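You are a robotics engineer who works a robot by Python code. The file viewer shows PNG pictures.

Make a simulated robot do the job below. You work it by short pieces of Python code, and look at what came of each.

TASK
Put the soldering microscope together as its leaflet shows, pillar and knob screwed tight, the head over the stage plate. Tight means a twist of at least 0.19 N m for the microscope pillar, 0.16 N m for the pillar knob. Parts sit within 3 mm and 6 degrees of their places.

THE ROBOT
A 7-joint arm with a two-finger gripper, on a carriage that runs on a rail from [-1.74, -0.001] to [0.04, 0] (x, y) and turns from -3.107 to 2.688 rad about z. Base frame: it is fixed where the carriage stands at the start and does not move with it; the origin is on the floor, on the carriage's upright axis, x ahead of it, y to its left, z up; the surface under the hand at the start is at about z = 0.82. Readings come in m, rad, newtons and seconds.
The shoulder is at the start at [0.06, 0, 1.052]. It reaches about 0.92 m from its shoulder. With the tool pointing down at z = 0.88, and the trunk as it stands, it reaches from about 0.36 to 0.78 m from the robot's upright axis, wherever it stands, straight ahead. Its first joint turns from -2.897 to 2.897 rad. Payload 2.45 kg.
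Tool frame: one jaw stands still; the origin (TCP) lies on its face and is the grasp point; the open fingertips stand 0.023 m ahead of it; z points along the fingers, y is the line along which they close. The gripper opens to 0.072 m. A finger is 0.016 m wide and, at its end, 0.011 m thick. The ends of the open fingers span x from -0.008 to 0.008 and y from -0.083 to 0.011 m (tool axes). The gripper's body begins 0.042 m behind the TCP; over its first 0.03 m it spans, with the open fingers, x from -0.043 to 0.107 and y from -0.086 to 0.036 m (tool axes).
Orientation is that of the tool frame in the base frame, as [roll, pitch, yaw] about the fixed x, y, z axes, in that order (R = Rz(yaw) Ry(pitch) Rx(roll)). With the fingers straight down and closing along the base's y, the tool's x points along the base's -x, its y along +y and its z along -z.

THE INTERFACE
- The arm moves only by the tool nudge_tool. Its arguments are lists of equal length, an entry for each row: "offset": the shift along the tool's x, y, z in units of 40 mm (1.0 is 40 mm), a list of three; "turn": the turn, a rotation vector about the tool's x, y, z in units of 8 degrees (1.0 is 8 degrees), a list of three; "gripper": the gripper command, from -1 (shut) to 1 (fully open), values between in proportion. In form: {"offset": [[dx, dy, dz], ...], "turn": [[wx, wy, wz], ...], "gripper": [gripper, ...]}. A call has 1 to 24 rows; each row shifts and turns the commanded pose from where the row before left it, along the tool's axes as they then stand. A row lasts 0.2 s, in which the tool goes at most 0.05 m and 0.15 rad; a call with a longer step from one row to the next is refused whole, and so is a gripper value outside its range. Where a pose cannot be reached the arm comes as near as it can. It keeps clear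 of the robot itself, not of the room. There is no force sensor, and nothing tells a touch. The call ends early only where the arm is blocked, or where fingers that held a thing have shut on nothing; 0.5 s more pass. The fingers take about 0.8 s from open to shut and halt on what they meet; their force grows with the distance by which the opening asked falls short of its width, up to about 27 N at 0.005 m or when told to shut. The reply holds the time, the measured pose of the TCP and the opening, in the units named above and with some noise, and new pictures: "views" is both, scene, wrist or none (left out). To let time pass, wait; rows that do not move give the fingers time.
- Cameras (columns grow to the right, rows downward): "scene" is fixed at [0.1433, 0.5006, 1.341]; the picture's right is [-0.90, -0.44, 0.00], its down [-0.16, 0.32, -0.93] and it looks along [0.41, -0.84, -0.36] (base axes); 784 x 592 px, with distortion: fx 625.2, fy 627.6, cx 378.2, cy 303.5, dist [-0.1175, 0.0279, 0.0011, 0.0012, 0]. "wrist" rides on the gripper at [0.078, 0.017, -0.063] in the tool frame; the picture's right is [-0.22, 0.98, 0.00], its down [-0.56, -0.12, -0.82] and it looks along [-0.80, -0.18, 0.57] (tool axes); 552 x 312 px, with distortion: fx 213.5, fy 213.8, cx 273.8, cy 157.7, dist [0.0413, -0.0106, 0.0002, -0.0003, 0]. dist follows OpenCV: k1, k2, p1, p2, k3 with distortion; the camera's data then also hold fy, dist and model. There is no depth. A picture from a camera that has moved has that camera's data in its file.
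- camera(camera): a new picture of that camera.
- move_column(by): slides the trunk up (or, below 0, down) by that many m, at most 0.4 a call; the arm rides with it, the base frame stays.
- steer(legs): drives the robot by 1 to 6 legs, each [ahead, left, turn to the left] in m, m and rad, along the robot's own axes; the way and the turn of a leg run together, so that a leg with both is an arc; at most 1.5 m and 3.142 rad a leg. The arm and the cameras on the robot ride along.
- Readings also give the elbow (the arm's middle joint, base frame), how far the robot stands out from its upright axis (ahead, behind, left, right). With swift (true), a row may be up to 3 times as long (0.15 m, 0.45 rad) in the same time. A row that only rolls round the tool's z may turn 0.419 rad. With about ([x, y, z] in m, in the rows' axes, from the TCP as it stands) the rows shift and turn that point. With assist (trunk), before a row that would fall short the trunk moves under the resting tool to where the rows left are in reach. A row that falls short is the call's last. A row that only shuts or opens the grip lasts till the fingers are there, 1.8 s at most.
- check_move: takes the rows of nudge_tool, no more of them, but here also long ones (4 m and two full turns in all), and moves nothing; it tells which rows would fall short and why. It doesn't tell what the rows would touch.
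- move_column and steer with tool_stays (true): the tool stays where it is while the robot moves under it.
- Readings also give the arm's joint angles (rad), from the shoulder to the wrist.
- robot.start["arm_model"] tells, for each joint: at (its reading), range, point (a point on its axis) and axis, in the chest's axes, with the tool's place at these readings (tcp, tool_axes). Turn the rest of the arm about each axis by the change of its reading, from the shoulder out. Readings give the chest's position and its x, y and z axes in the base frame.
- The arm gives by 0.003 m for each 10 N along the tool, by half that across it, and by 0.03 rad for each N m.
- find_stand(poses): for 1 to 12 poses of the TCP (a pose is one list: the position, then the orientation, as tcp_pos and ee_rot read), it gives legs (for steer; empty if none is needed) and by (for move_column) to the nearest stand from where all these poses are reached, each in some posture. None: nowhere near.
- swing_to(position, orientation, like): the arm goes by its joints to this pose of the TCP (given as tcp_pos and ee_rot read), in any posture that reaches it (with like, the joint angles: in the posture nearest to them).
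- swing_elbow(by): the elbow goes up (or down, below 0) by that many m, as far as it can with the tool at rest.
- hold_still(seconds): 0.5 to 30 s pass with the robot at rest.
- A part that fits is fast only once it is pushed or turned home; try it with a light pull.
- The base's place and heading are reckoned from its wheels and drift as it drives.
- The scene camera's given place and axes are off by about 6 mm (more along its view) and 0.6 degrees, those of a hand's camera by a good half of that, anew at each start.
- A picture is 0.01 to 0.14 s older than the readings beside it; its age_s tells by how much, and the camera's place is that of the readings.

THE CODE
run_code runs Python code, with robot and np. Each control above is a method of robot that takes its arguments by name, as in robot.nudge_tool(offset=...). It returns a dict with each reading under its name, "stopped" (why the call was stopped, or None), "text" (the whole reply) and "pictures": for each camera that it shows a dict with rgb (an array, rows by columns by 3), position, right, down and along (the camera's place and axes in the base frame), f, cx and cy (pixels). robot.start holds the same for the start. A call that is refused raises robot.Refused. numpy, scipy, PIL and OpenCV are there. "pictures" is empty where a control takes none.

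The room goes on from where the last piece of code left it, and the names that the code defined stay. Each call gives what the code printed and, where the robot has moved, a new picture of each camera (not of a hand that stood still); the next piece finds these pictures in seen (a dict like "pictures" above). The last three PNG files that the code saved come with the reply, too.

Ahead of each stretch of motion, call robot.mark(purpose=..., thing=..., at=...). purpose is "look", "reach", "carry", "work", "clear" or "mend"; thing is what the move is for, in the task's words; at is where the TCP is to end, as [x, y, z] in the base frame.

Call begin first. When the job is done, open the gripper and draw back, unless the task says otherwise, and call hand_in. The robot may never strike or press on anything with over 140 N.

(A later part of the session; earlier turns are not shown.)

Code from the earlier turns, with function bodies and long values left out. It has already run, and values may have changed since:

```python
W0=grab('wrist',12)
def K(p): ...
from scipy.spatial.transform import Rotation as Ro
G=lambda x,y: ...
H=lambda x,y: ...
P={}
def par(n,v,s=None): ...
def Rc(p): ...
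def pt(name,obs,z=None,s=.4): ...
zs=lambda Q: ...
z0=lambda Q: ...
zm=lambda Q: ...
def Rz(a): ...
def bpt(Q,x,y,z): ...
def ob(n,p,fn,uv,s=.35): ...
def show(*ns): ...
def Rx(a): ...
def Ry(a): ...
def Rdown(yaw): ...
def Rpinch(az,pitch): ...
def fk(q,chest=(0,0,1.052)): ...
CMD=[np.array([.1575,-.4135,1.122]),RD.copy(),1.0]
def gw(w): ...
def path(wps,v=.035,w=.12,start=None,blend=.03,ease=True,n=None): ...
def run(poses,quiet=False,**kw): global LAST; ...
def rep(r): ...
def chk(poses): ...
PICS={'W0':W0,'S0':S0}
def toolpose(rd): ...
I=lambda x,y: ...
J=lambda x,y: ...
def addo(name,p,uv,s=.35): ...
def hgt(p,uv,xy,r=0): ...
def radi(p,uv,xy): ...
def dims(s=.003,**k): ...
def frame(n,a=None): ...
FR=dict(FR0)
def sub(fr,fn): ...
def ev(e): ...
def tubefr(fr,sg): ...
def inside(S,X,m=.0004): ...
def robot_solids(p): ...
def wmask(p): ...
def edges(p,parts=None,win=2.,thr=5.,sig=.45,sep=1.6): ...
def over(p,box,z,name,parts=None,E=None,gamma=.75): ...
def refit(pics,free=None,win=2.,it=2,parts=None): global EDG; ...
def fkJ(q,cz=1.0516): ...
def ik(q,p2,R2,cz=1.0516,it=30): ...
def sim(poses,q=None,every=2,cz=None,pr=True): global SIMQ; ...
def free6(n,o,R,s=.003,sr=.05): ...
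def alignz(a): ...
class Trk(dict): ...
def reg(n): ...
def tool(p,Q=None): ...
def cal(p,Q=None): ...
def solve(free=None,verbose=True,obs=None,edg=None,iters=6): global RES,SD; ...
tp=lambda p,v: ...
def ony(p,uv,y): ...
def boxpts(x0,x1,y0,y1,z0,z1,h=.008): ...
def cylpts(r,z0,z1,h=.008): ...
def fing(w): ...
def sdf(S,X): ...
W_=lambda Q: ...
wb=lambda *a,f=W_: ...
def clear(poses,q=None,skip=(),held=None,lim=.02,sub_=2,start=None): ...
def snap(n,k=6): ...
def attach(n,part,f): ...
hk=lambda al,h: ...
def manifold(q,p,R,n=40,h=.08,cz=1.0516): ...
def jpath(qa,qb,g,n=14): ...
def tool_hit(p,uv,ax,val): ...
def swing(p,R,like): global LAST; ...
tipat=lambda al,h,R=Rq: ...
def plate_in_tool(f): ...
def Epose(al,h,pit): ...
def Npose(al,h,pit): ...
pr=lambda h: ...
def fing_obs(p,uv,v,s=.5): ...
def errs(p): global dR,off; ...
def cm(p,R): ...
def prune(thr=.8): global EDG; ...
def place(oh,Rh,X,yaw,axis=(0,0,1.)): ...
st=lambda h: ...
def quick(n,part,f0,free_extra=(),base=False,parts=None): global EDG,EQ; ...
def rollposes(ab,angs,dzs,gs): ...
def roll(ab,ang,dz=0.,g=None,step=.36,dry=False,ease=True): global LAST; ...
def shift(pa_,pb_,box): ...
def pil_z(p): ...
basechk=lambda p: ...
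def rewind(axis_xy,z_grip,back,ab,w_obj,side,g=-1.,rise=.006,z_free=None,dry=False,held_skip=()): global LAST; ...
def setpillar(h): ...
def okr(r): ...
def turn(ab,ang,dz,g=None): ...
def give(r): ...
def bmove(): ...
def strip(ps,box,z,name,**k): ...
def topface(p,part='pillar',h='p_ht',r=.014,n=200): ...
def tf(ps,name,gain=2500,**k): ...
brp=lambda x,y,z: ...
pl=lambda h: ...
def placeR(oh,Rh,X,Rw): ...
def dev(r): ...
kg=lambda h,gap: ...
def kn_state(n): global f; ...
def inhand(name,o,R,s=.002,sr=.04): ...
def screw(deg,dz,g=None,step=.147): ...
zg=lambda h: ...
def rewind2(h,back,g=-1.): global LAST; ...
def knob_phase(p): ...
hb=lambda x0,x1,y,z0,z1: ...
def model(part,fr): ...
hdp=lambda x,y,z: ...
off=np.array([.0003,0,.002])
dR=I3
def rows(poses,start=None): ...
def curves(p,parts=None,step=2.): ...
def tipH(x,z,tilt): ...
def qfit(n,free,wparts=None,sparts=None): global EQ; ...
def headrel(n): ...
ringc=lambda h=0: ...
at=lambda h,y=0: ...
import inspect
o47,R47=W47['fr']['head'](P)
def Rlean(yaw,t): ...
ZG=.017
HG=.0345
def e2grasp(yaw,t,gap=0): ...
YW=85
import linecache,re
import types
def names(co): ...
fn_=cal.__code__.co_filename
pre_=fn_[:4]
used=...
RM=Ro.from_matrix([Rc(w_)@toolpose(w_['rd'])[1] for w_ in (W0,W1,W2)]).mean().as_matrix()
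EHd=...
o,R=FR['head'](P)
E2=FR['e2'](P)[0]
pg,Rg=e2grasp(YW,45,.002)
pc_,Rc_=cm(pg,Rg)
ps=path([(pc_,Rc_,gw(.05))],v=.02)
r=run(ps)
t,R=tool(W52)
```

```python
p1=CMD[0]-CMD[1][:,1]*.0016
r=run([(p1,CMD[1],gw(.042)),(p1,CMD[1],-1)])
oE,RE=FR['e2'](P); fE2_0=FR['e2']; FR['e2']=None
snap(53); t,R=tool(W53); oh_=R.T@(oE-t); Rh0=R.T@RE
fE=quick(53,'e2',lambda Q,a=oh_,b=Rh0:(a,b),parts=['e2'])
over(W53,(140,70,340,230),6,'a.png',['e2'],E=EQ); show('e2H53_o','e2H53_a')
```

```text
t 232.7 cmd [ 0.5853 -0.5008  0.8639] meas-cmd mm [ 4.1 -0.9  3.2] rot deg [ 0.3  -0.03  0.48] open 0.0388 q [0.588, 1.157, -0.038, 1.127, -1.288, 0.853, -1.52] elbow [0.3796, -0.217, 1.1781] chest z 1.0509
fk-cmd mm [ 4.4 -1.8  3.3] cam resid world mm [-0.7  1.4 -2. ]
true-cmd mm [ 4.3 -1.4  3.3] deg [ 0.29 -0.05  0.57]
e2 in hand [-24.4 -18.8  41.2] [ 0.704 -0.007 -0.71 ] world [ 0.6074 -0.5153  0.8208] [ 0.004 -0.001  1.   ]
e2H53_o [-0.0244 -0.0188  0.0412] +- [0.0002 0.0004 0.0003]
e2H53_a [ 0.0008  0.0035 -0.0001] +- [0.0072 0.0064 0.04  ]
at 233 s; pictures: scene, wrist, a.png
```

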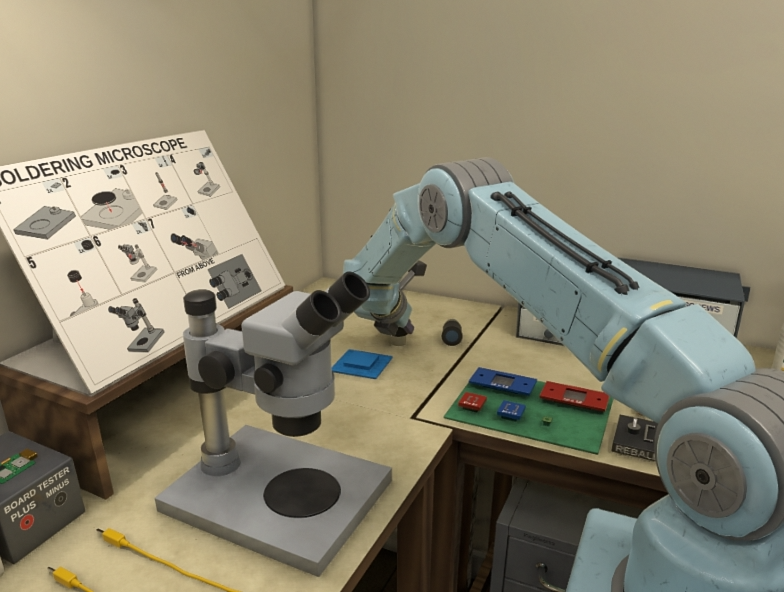

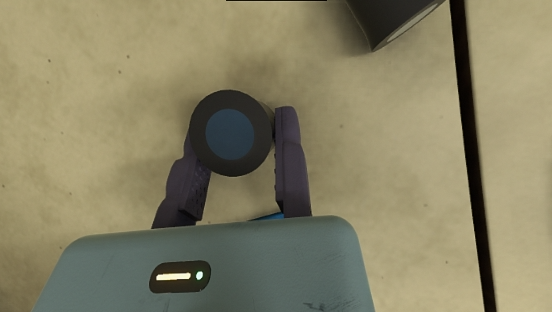

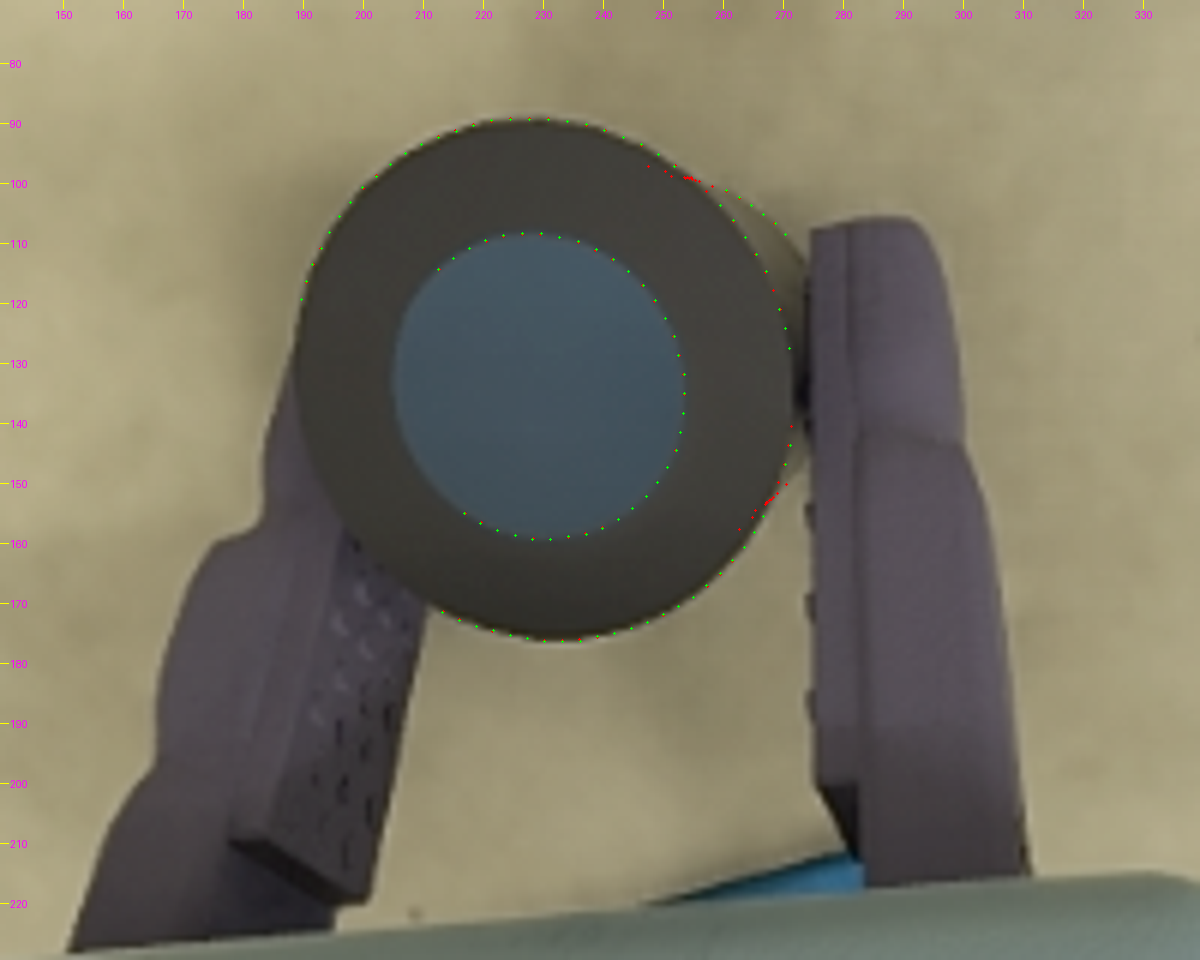

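```python
ohE,RhE=fE(P); Mo,Mr=tubefr(FR['head'],1)(P); axE=Mr[:,2]
heldE=ohE+np.r_[cylpts(.015,0,.0214),cylpts(.0204,.0214,.0571)]@RhE.T if len(inspect.signature(cylpts).parameters)>=3 else None
pT,RT=place(ohE,RhE,Mo+axE*.016,0,axE); offT=np.array([.0005,-.002,.003]); pTc,RTc=pT-offT,dR.T@RT
ps=path([(CMD[0]+[0,0,.07],None,None),(pTc+axE*.025+[0,-.13,-.005],Rlean(14,5),None),(pTc+axE*.018,RTc,None),(pTc,RTc,None)],v=.04,blend=.05)
q=sim(ps,every=4); clear([(p+offT,dR@R,g) for p,R,g in ps[2:]],held=heldE,start=ps[1],lim=.03); print(len(ps),pT)
```

```text
0 [ 0.59  1.12 -0.04  1.16 -1.29  0.87 -1.52] step 0.03 elbow [ 0.38 -0.21  1.19]  
4 [ 0.56  0.82  0.01  1.42 -1.15  1.04 -1.47] step 0.09 elbow [ 0.34 -0.17  1.3 ]  
8 [ 0.52  0.53  0.09  1.69 -0.92  1.21 -1.27] step 0.07 elbow [ 0.27 -0.12  1.38]  
12 [ 0.5   0.23  0.16  1.88 -0.65  1.36 -1.07] step 0.07 elbow [ 0.18 -0.06  1.44]  
16 [ 0.39 -0.01  0.26  2.   -0.42  1.4  -0.66] step 0.17 elbow [ 0.1  -0.    1.46]  
19 [ 0.28  0.01  0.38  2.02 -0.38  1.29 -0.24] step 0.04 elbow [0.1  0.   1.46]  
max step 0.19, margin 0.54
clear: held-head 16mm@17
20 [0.4122 0.0263 1.1664]
at 233 s; pictures: none, as the robot has not moved
```

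```python
robot.mark(purpose='carry',thing='eyepiece',at=(pT-axE*(.016+.0214)).tolist())
r=run(ps); snap(54)
fE=quick(54,'e2',fE,parts=['e2','head','knob','base','plate'])
def erel(n,part,sg):
    X,RX=PICS['W%s'%n]['fr'][part](P); mo,mr=tubefr(PICS['W%s'%n]['fr']['head'],sg)(P); print('tip in tube frame mm',(mr.T@(X-mo)*1000).round(2),'axis deg',np.degrees(mr.T@RX[:,2])[:2].round(2))
erel(54,'e2',1); show('e2H54_o','e2H54_a','T54')
over(W54,(130,50,350,210),5.5,'a.png',['e2','head'],E=EQ); over(S54,(280,225,400,345),9,'b.png',['e2','head'],E=EQ)
```

```text
t 237.2 cmd [0.4117 0.0283 1.1634] meas-cmd mm [-0.1 -2.2  2.3] rot deg [ 0.15 -0.    0.37] open 0.0388 q [0.253, 0.012, 0.335, 2.021, -0.375, 1.29, -0.262] elbow [0.1046, 0.0008, 1.4583] chest z 1.0505
fk-cmd mm [-0.1 -2.4  0.9] cam resid world mm [-0.4  1.8  0.5]
true-cmd mm [ 0.4 -3.   2.1] deg [ 0.25 -0.18  0.39]
e2 in hand [-24.4 -18.9  41.3] [ 0.7   -0.005 -0.714] world [0.4369 0.0059 1.1246] [-0.711  0.007  0.703]
tip in tube frame mm [-0.82 -1.17 15.35] axis deg [0.15 0.27]
e2H54_o [-0.0244 -0.0189  0.0413] +- [0.0002 0.0003 0.0002]
e2H54_a [-0.0049 -0.0016  0.0004] +- [0.0033 0.0054 0.04  ]
T54 [ 0.0005 -0.0007  0.0005  0.0015 -0.0015  0.0002] +- [0.0001 0.0002 0.0001 0.0006 0.0004 0.0009]
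at 237 s; pictures: scene, wrist, a.png, b.png
```

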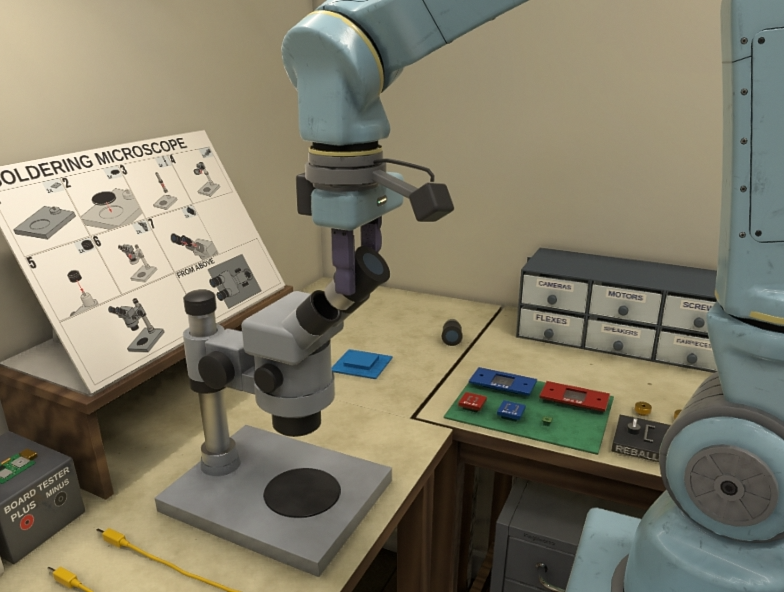

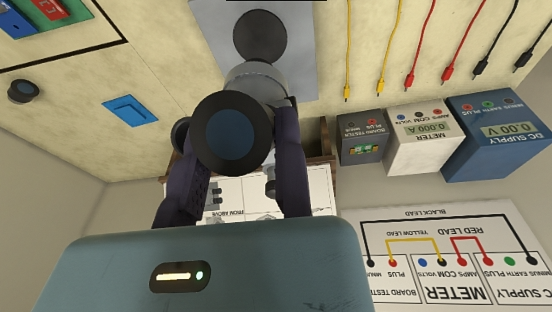

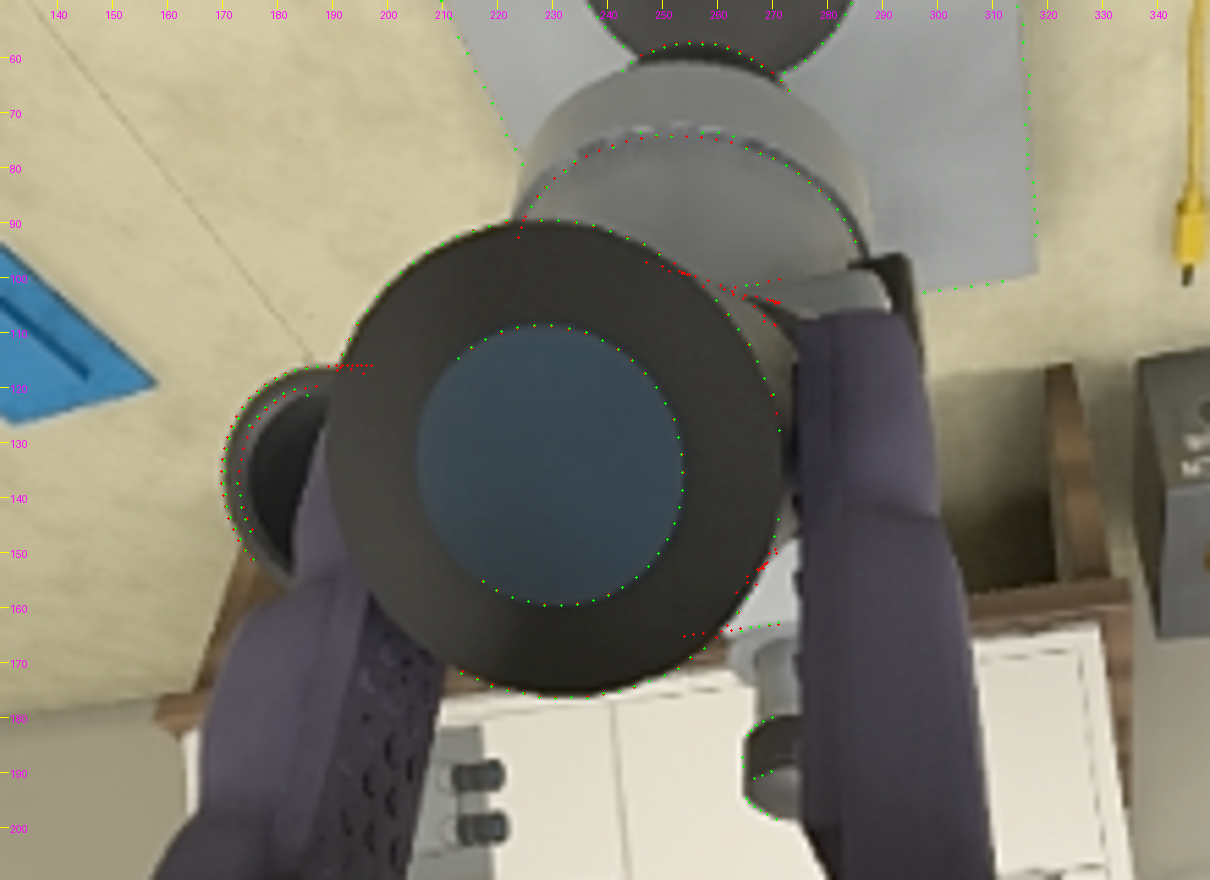

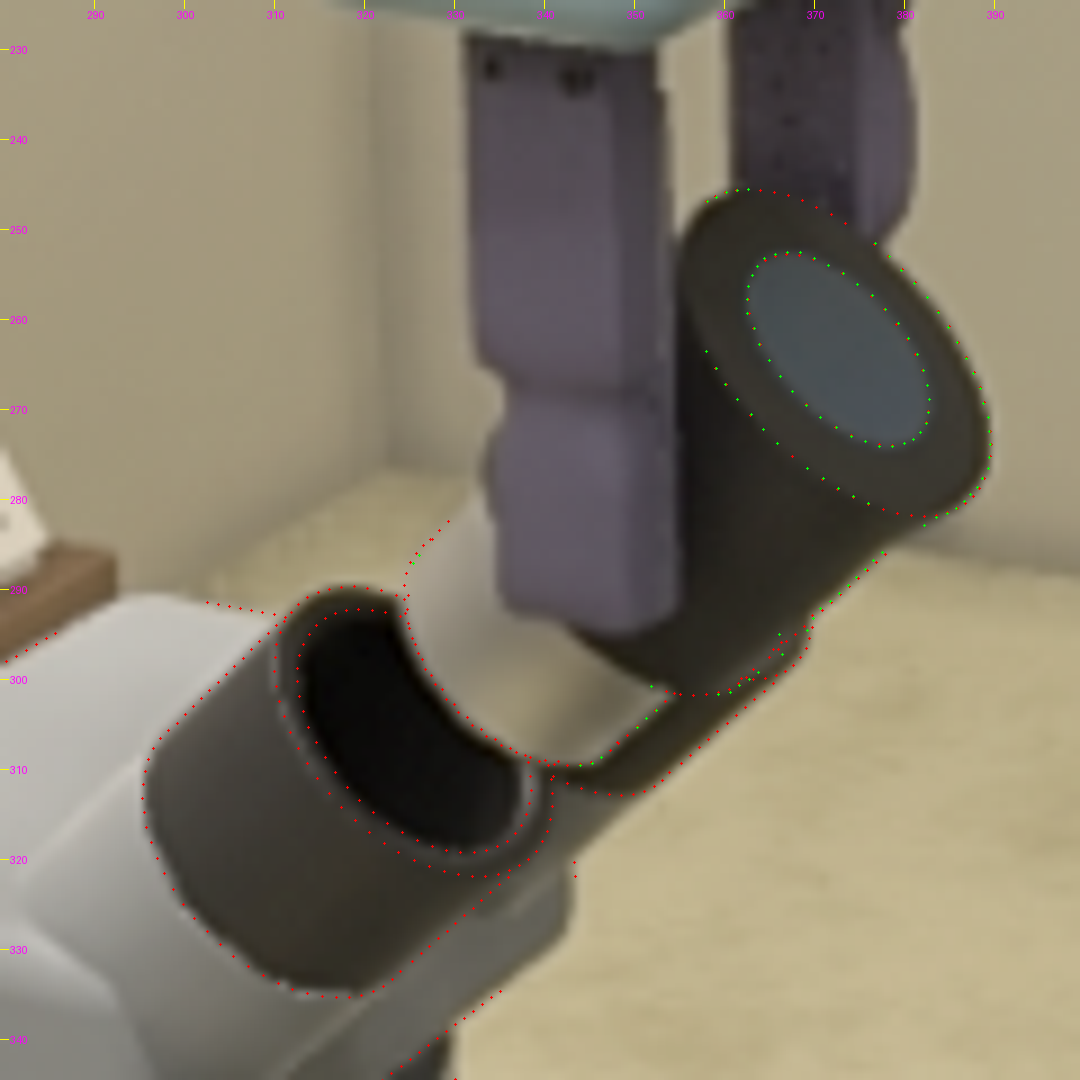

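```python
ohE,RhE=fE(P); t,R=tool(W54)
pT,RT=place(ohE,RhE,Mo+axE*.002,R,axE); pTc,RTc=cm(pT,RT)
r=run(path([(pTc,RTc,None)],v=.007)); dev(r); snap(55)
fE=quick(55,'e2',fE,parts=['e2','head','knob','base','plate']); erel(55,'e2',1); show('T55')
over(S55,(280,225,400,345),9,'b.png',['e2','head'],E=EQ)
```

```text
t 238.3 cmd [0.4217 0.0293 1.1546] meas-cmd mm [-0.2 -1.9  2.6] rot deg [0.07 0.14 0.18] open 0.0388 q [0.248, 0.045, 0.339, 2.011, -0.379, 1.265, -0.239] elbow [0.114, 0.0001, 1.4543] chest z 1.0505
  dev mm [-0.3  0.8  0.1] deg [-0.21  0.25 -0.19]
fk-cmd mm [ 0.4 -2.5  1.7] cam resid world mm [0.4 2.7 1.2]
true-cmd mm [ 0.3 -3.2  2.9] deg [ 0.06 -0.02  0.23]
e2 in hand [-24.3 -18.8  41.1] [ 0.702 -0.007 -0.712] world [0.4468 0.0068 1.1169] [-0.713  0.005  0.701]
tip in tube frame mm [ 0.6  -0.26  2.94] axis deg [-0.    0.14]
T55 [ 0.0002 -0.001   0.0008  0.0003 -0.0016  0.0006] +- [0.0001 0.0002 0.0001 0.0006 0.0004 0.0008]
at 238 s; pictures: scene, wrist, b.png
```

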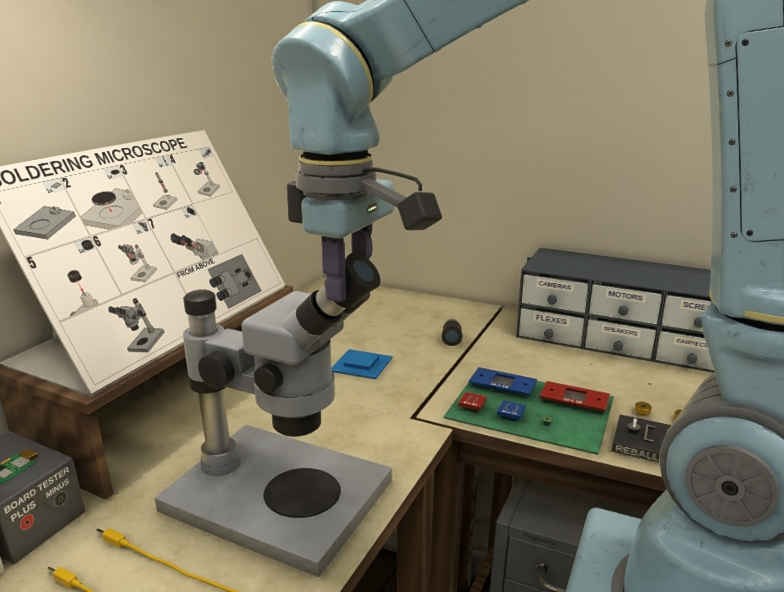

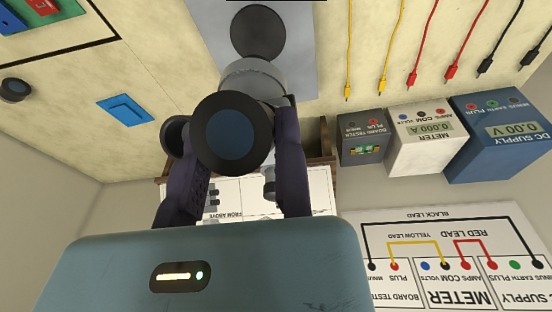

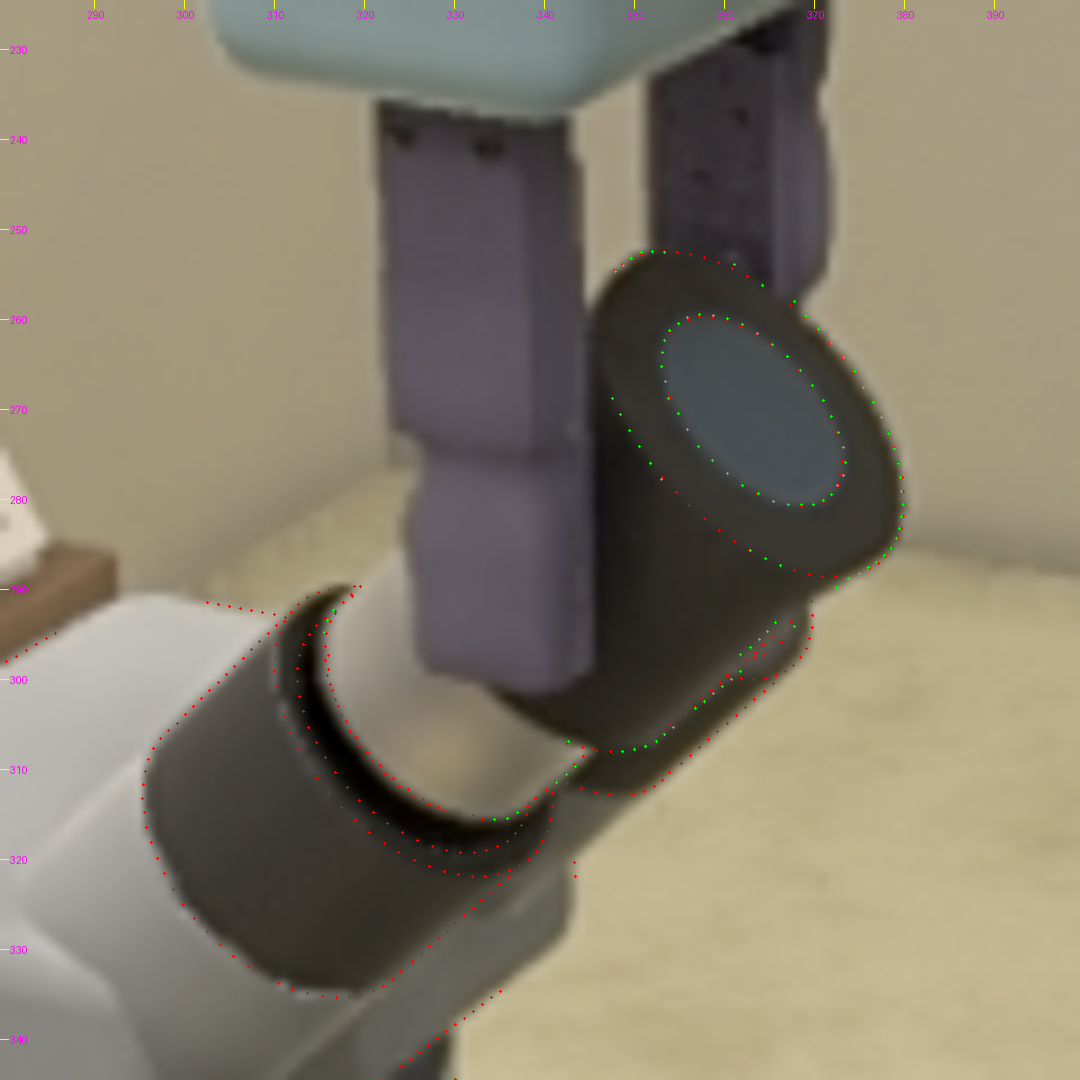

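```python
ohE,RhE=fE(P); t,R=tool(W55)
pT,RT=place(ohE,RhE,Mo,R,axE); pM,RMc=cm(pT,RT); pM=pM+Mr[:,0]*.0002
def tdev(r,n):
    t,R=toolpose(r); e=Mr.T@(t+P['T%s'%n][:3]-CMD[0]-off)*1000; print('  dev (tube frame) mm',e.round(2),'deg',np.degrees(Ro.from_matrix(R@(dR@CMD[1]).T).as_rotvec()).round(2)); return e
r=run([(pM-axE*d_,RMc,-1) for d_ in (-.0005,.002,.005)]); e=tdev(r,55)
if okr(r) and e[2]<1.6:
    r=run([(pM-axE*d_,RMc,-1) for d_ in (.009,.013,.017)]); e=tdev(r,55)
off55=off.copy(); snap(56)
fE=quick(56,'e2',fE,parts=['e2','head','knob','base','plate']); erel(56,'e2',1); show('T56')
print(shift(S55,S56,(245,325,335,385)),shift(S55,S56,(255,395,335,440)))
over(S56,(280,225,400,345),9,'b.png',['e2','head'],E=EQ)
```

```text
t 239.2 cmd [0.427  0.0294 1.1488] meas-cmd mm [ 0.3 -3.5  2.2] rot deg [-0.08  0.14  0.54] open 0.0388 q [0.244, 0.066, 0.339, 2.011, -0.379, 1.243, -0.232] elbow [0.1237, -0.0024, 1.4525] chest z 1.0505
  dev (tube frame) mm [-0.41 -0.82 -0.86] deg [-0.13  0.15  0.33]
t 240.2 cmd [0.4356 0.0294 1.1404] meas-cmd mm [ 0.  -2.3  2.4] rot deg [-0.08  0.14  0.54] open 0.0388 q [0.239, 0.094, 0.339, 2.002, -0.384, 1.222, -0.213] elbow [0.1365, -0.0035, 1.4548] chest z 1.0505
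  dev (tube frame) mm [-0.01 -0.25 -0.19] deg [-0.15  0.14  0.3 ]
fk-cmd mm [ 0.4 -2.6  1.6] cam resid world mm [-0.   1.5  0.8]
true-cmd mm [ 0.2 -3.3  3. ] deg [0.01 0.09 0.62]
e2 in hand [-24.6 -19.1  40.9] [ 0.706 -0.001 -0.708] world [0.4608 0.0067 1.1029] [-0.715  0.003  0.699]
tip in tube frame mm [  0.46  -0.32 -16.93] axis deg [-0.19  0.07]
T56 [-0.0001 -0.0009  0.001   0.0018 -0.0006  0.0016] +- [0.0001 0.0001 0.0001 0.0005 0.0004 0.0008]
(array([-0.16,  0.16]), 0.998) (array([-0.07,  0.11]), 0.999)
at 240 s; pictures: scene, wrist, b.png
```

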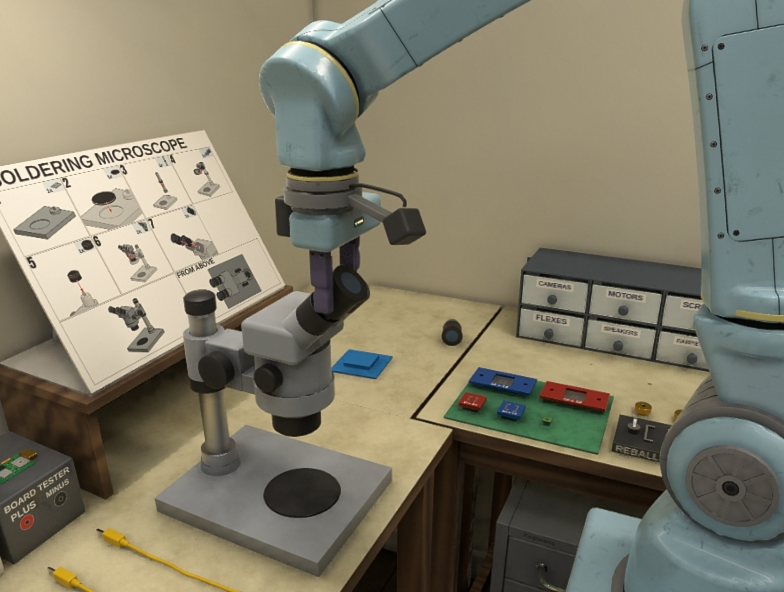

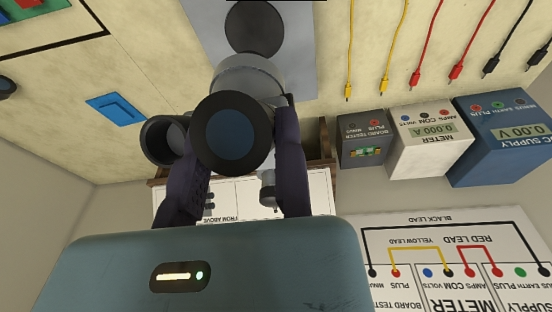

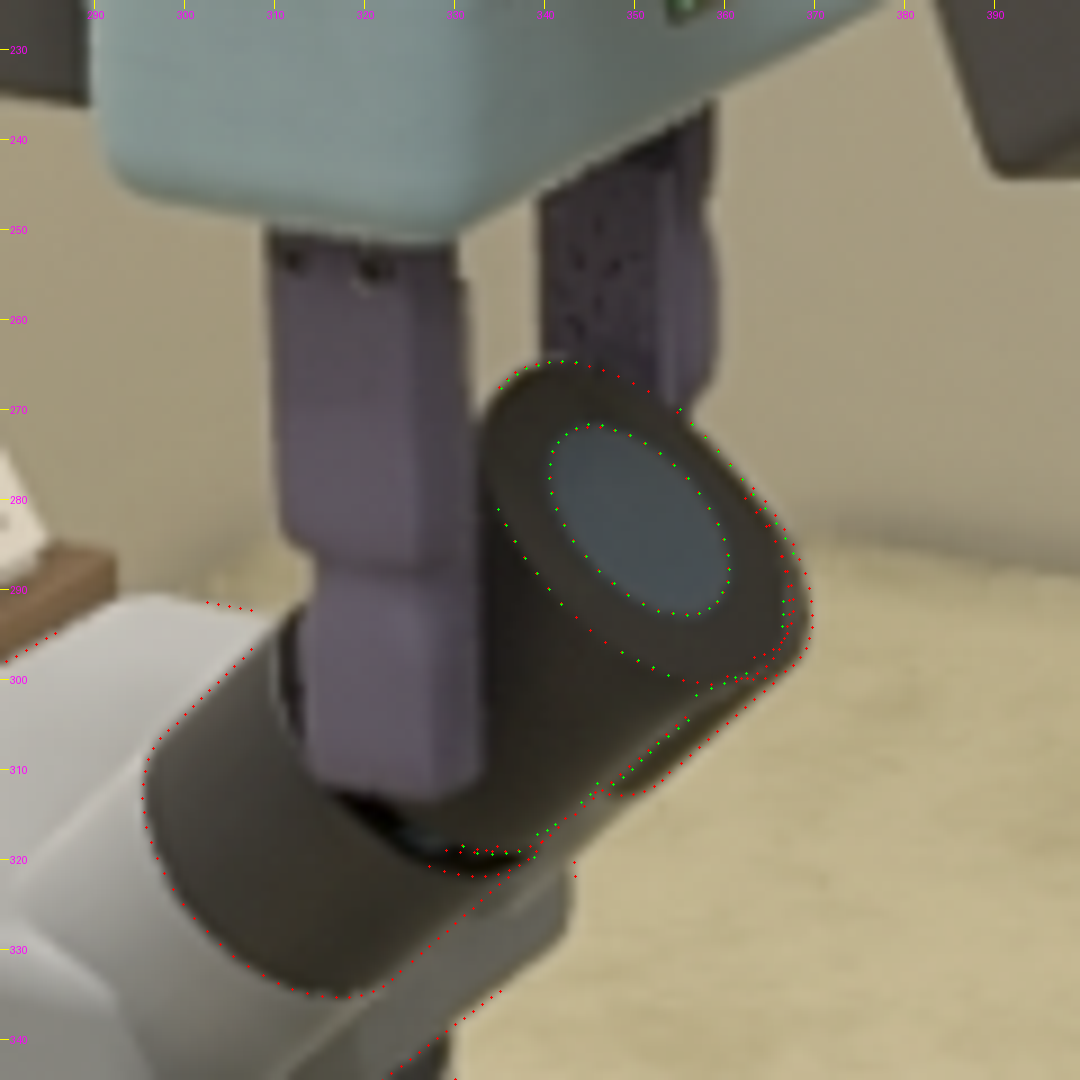

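```python
robot.mark(purpose='work',thing='eyepiece',at=(pM+off55-axE*.0214).tolist())
pS=pM-axE*.0214; prs=np.array([.0011,0,-.0021])
r=run([(pM-axE*.0195,RMc,-1),(pS,RMc,-1),(pS+prs*.5,RMc,-1),(pS+prs,RMc,-1)]); e=tdev(r,56)
def newhead(n):
    o,R=FR['head'](P); FR['head']=free6('hd%s'%n,o,R,.001,.02)
    for c in 'SW': PICS[c+str(n)]['fr']['head']=FR['head']
def efit(n,part,f0,sg):
    global EQ
    newhead(n); o,R=f0(P); nm='%sH%s'%(part,n); f=inhand(nm,o,R,.001,.015); attach(n,part,f); s,w=PICS['S%s'%n],PICS['W%s'%n]
    for win in (3,2,1.5):
        EQ=edges(w,[part,'head','knob','base','plate'],win)+edges(s,[part,'head'],min(win,2)); solve(['T%s'%n,nm+'_o',nm+'_a','hd%s_o'%n,'hd%s_a'%n],False,obs=[],edg=EQ)
    errs(w); o,R=f(P); print(part,'in hand',(o*1000).round(1),R[:,2].round(3)); erel(n,part,sg)
    o,R=FR['head'](P); print('head',o,np.degrees(Ro.from_matrix(R).as_rotvec()).round(2)); return f
snap(57); fE=efit(57,'e2',fE,1)
print(shift(S55,S57,(245,325,335,385)),shift(S55,S57,(255,395,335,440))); basechk(S57)
over(S57,(280,225,400,345),9,'b.png',['e2','head'],E=EQ,gamma=.6)
```

```text
t 241.1 cmd [0.4398 0.0293 1.1352] meas-cmd mm [-0.6 -1.7  5.1] rot deg [-0.14  0.03  0.53] open 0.0388 q [0.237, 0.106, 0.339, 2.0, -0.386, 1.21, -0.204] elbow [0.1397, -0.0059, 1.4501] chest z 1.0506
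  dev (tube frame) mm [0.8  0.17 2.24] deg [-0.16 -0.04 -0.09]
fk-cmd mm [-1.  -2.8  3.2] cam resid world mm [0.4 0.2 0.7]
true-cmd mm [-0.8 -2.8  4.8] deg [-0.05  0.03  0.59]
e2 in hand [-24.8 -19.   40.7] [ 0.71  -0.002 -0.704]
tip in tube frame mm [  0.73  -0.43 -21.69] axis deg [-0.6  -0.04]
head [ 0.5162 -0.0253  0.9419] [-0.35 -0.66  0.01]
(array([-0.22,  0.24]), 0.997) (array([-0.1 ,  0.16]), 0.999)
base corners px (array([ 0.11, -0.31]), 0.96) (array([ 0.23, -0.1 ]), 0.996)
at 241 s; pictures: scene, wrist, b.png
```

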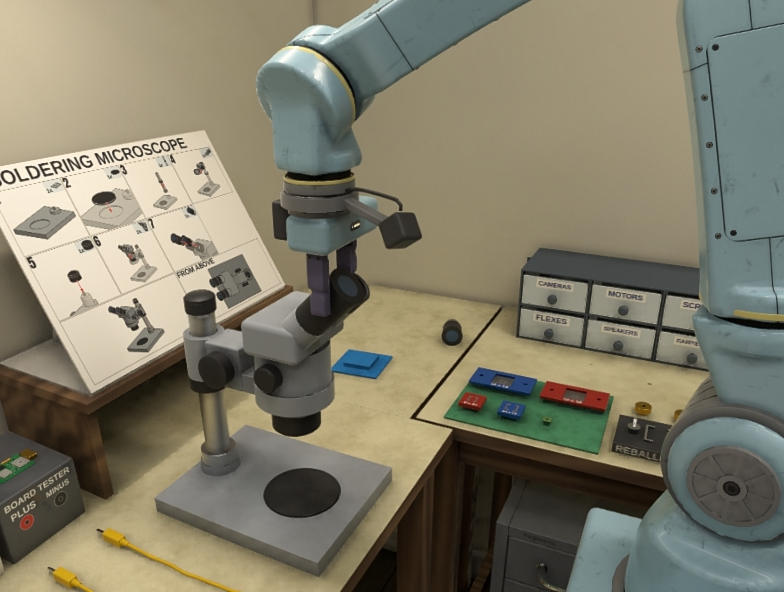

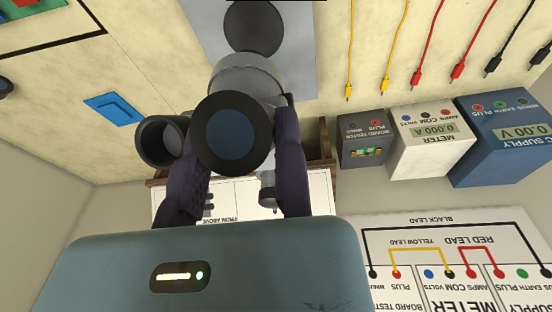

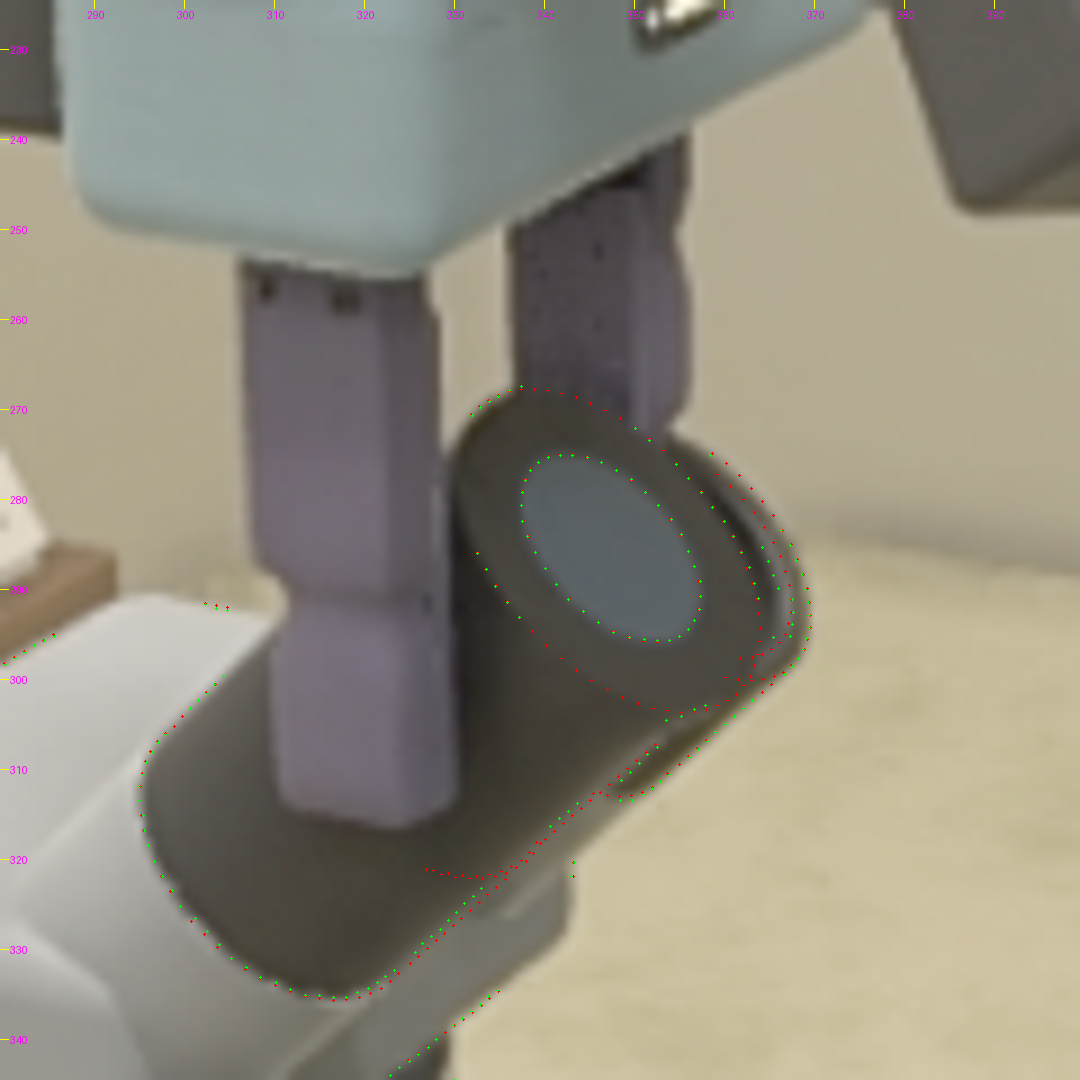

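```python
r=run([(pS,RMc,-1),(pS-prs*.5,RMc,-1)]); snap(58); fE=efit(58,'e2',fE,1)
print(shift(S57,S58,(333,270,362,300)),shift(S57,S58,(245,325,335,385)))
```

```text
t 241.8 cmd [0.4381 0.0293 1.1383] meas-cmd mm [ 1.  -1.9  2.4] rot deg [-0.02  0.08  0.54] open 0.0388 q [0.237, 0.105, 0.339, 2.0, -0.384, 1.211, -0.208] elbow [0.1384, -0.0039, 1.4515] chest z 1.0504
fk-cmd mm [ 1.  -2.5  0.2] cam resid world mm [-0.1 -0.1  0.9]
true-cmd mm [ 0.8 -3.   1.8] deg [-0.01  0.04  0.63]
e2 in hand [-24.8 -19.2  40.9] [ 0.709 -0.001 -0.705]
tip in tube frame mm [  0.71  -0.67 -21.77] axis deg [-0.47  0.02]
head [ 0.5163 -0.0253  0.942 ] [-0.33 -0.71  0.04]
(array([ 0.1 , -0.02]), 0.999) (array([ 0.05, -0.06]), 0.999)
at 242 s; pictures: scene, wrist
```

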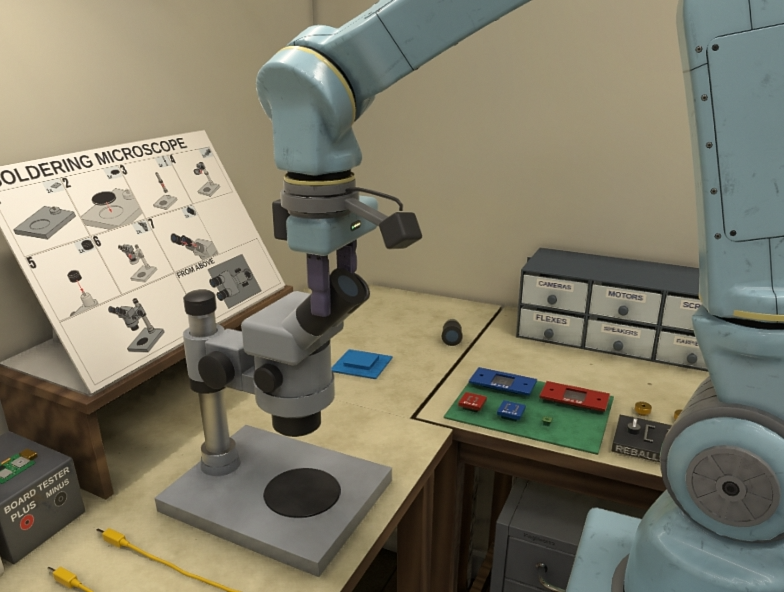

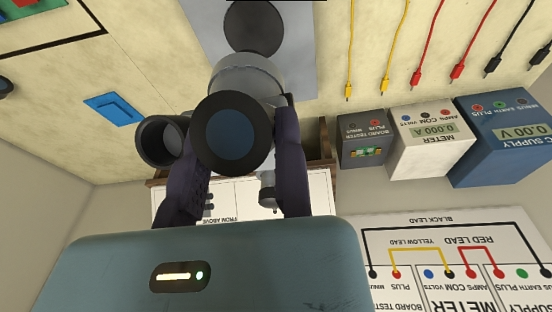

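```python
X_,RX_=W58['fr']['e2'](P); FR['e2']=free6('e2F',X_,RX_,.001,.02)
HG1=.036
def e1grasp(gap,lean=30):
    o,R=FR['e1'](P); a=R[:,2]; yw=np.degrees(np.arctan2(-a[1],-a[0])); Rt=Rlean(yw,-lean)
    return o+a*HG1-Rt@np.array([0,-.0197-gap+.0004,ZG]),Rt
pg,Rg1=e1grasp(.008); print(pg,Rg1[:,2],Rg1[:,0]); offG=np.array([.004,-.002,.003]); pa=pg-Rg1[:,2]*.03+[0,0,.035]
ps0=[(pS,RMc,-1),(pS,RMc,gw(.05))]
b_=pS+[0,.0045,0]
ps=[(pS+[0,.003,.001],RMc,gw(.05)),(b_+[-.002,0,.008],RMc,gw(.05))]
ps+=path([(b_+[-.012,0,.075],None,None),(np.array([.43,-.2,1.17]),Rlean(-25,-10),gw(.058)),(np.array([.5,-.46,1.0]),Rlean(-60,-26),None),(pa-offG,dR.T@Rg1,None)],v=.04,start=ps[-1],blend=.04)
q=sim(ps,every=4); clear([(p+off55,dR@R,g) for p,R,g in ps[2:]],start=(ps[1][0]+off55,dR@RMc,gw(.05)),lim=.03); print(len(ps))
ps2=path([(pg,Rg1,None)],v=.02,start=(pa,Rg1,gw(.058))); q2=sim(ps2,q,every=9); clear(ps2,q=q,start=(pa,Rg1,gw(.058)),lim=.04)
o,R=FR['e1'](P); pg0,_=e1grasp(0); oh1=Rg1.T@(o-pg0); Rh1=Rg1.T@R; Mo2,Mr2=tubefr(FR['head'],-1)(P); ax2=Mr2[:,2]
pT,RT=place(oh1,Rh1,Mo2-ax2*.0214,0,ax2); print(pT,RT[:,2])
ps3=path([(pg+[0,0,.08],None,gw(.039)),(pT+ax2*.07+[0,-.12,-.01],Rlean(-12,6),None),(pT+ax2*.055,RT,None),(pT,RT,None)],v=.04,start=ps2[-1],blend=.05); sim(ps3,q2,every=4); clear(ps3,q=q2,start=ps2[-1],skip=('e1',),lim=.03)
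```

```text
[ 0.5387 -0.5511  0.8537] [ 0.1667 -0.4714 -0.866 ] [-0.2888  0.8165 -0.5   ]
0 [ 0.23  0.1   0.34  2.   -0.38  1.21 -0.18] step 0.03 elbow [ 0.14 -0.01  1.45]  
4 [ 0.28  0.01  0.3   1.89 -0.43  1.43 -0.32] step 0.04 elbow [ 0.1  -0.    1.46]  
8 [ 0.48  0.05  0.1   1.93 -0.34  1.2  -0.36] step 0.06 elbow [ 0.12 -0.02  1.45]  
12 [ 0.6   0.27 -0.02  1.87 -0.25  0.86 -0.2 ] step 0.10 elbow [ 0.18 -0.08  1.43]  
16 [ 0.64  0.57 -0.14  1.69 -0.17  0.57  0.06] step 0.08 elbow [ 0.26 -0.15  1.37]  
20 [ 0.63  0.94 -0.29  1.36 -0.08  0.46  0.32] step 0.10 elbow [ 0.34 -0.21  1.26]  
21 [ 0.63  0.99 -0.31  1.3  -0.08  0.46  0.35] step 0.06 elbow [ 0.34 -0.22  1.24]  
max step 0.12, margin 0.56
clear: fing-e2 4mm@0, fing-head 19mm@0
22
0 [ 0.64  1.01 -0.3   1.27 -0.08  0.47  0.34] step 0.03 elbow [ 0.35 -0.23  1.24]  
4 [ 0.66  1.12 -0.29  1.2  -0.06  0.42  0.36] step 0.02 elbow [ 0.36 -0.24  1.19]  
max step 0.03, margin 0.94
clear: fing-e1 8mm@4, fing-table 9mm@4, cam-table 26mm@4, body-e1 30mm@4
[ 0.4415 -0.037   1.1416] [-0.2063 -0.0016 -0.9785]
0 [ 0.66  1.09 -0.29  1.21 -0.07  0.46  0.34] step 0.03 elbow [ 0.35 -0.24  1.21]  
4 [ 0.64  0.77 -0.21  1.48 -0.17  0.61  0.11] step 0.10 elbow [ 0.3  -0.19  1.32]  
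8 [ 0.61  0.45 -0.09  1.75 -0.29  0.87 -0.19] step 0.08 elbow [ 0.23 -0.12  1.4 ]  
12 [ 0.55  0.19  0.02  1.87 -0.41  1.27 -0.49] step 0.11 elbow [ 0.16 -0.06  1.44]  
16 [ 0.38  0.07  0.17  1.91 -0.51  1.59 -0.59] step 0.06 elbow [ 0.12 -0.02  1.45]  
19 [ 0.29  0.2   0.24  1.87 -0.51  1.52 -0.47] step 0.05 elbow [ 0.18 -0.03  1.44]  
max step 0.12, margin 0.65
clear: fing-head 5mm@19, fing-e2 12mm@19, fing-table 19mm@0
at 242 s; pictures: none, as the robot has not moved
```

```python
robot.mark(purpose='clear',thing='eyepiece',at=(ps[3][0]+off55).tolist())
r=run(ps0+ps[:4])
if okr(r):
    snap(59); print(shift(S57,S59,(333,272,362,300)),shift(S57,S59,(245,325,335,385)))
    robot.mark(purpose='reach',thing='eyepiece',at=pg0.tolist())
    r=run(ps[4:]); snap(60)
    qfit(60,['e1M_o','e1M_a'],['e1'],['e1']); show('e1M_o','e1M_a','T60'); print(FR['e1'](P)[1][:,2])
    over(W60,(150,0,350,170),6,'a.png',['e1'],E=EQ); over(S59,(280,225,400,345),9,'b.png',['e2','head'],gamma=.6); over(W59,(150,0,350,170),6,'c.png',['e2','head'],gamma=.6)
```

```text
t 243.6 cmd [0.4288 0.0294 1.198 ] meas-cmd mm [ 0.7 -2.2  1.3] rot deg [-0.02  0.08  0.48] open 0.05 q [0.244, 0.031, 0.328, 1.892, -0.429, 1.429, -0.316] elbow [0.1119, 0.001, 1.4571] chest z 1.0516
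fk-cmd mm [ 1.2 -3.3  1.3] cam resid world mm [ 1.9  1.8 -0.3]
(array([ 0.64, -0.05]), 0.966) (array([ 0.22, -0.2 ]), 0.994)
t 247.8 cmd [ 0.5297 -0.535   0.9117] meas-cmd mm [ 3.9 -1.4  2. ] rot deg [-0.18  0.12  0.45] open 0.0577 q [0.642, 0.995, -0.288, 1.281, -0.119, 0.478, 0.365] elbow [0.3421, -0.2235, 1.2424] chest z 1.0511
fk-cmd mm [ 4.  -2.7  2. ] cam resid world mm [ 1.3  0.9 -0.1]
true-cmd mm [ 3.9 -2.1  2.1] deg [-0.16  0.14  0.49]
e1M_o [ 0.5278 -0.6023  0.8373] +- [0.0003 0.0004 0.0003]
e1M_a [-0.0052 -0.0057 -0.0107] +- [0.0027 0.0028 0.0495]
T60 [-0.     -0.0001  0.0001  0.      0.0001  0.    ] +- [0.0002 0.0004 0.0002 0.0012 0.0012 0.0012]
[-0.3337  0.9417  0.043 ]
at 248 s; pictures: scene, wrist, a.png, b.png, c.png
```

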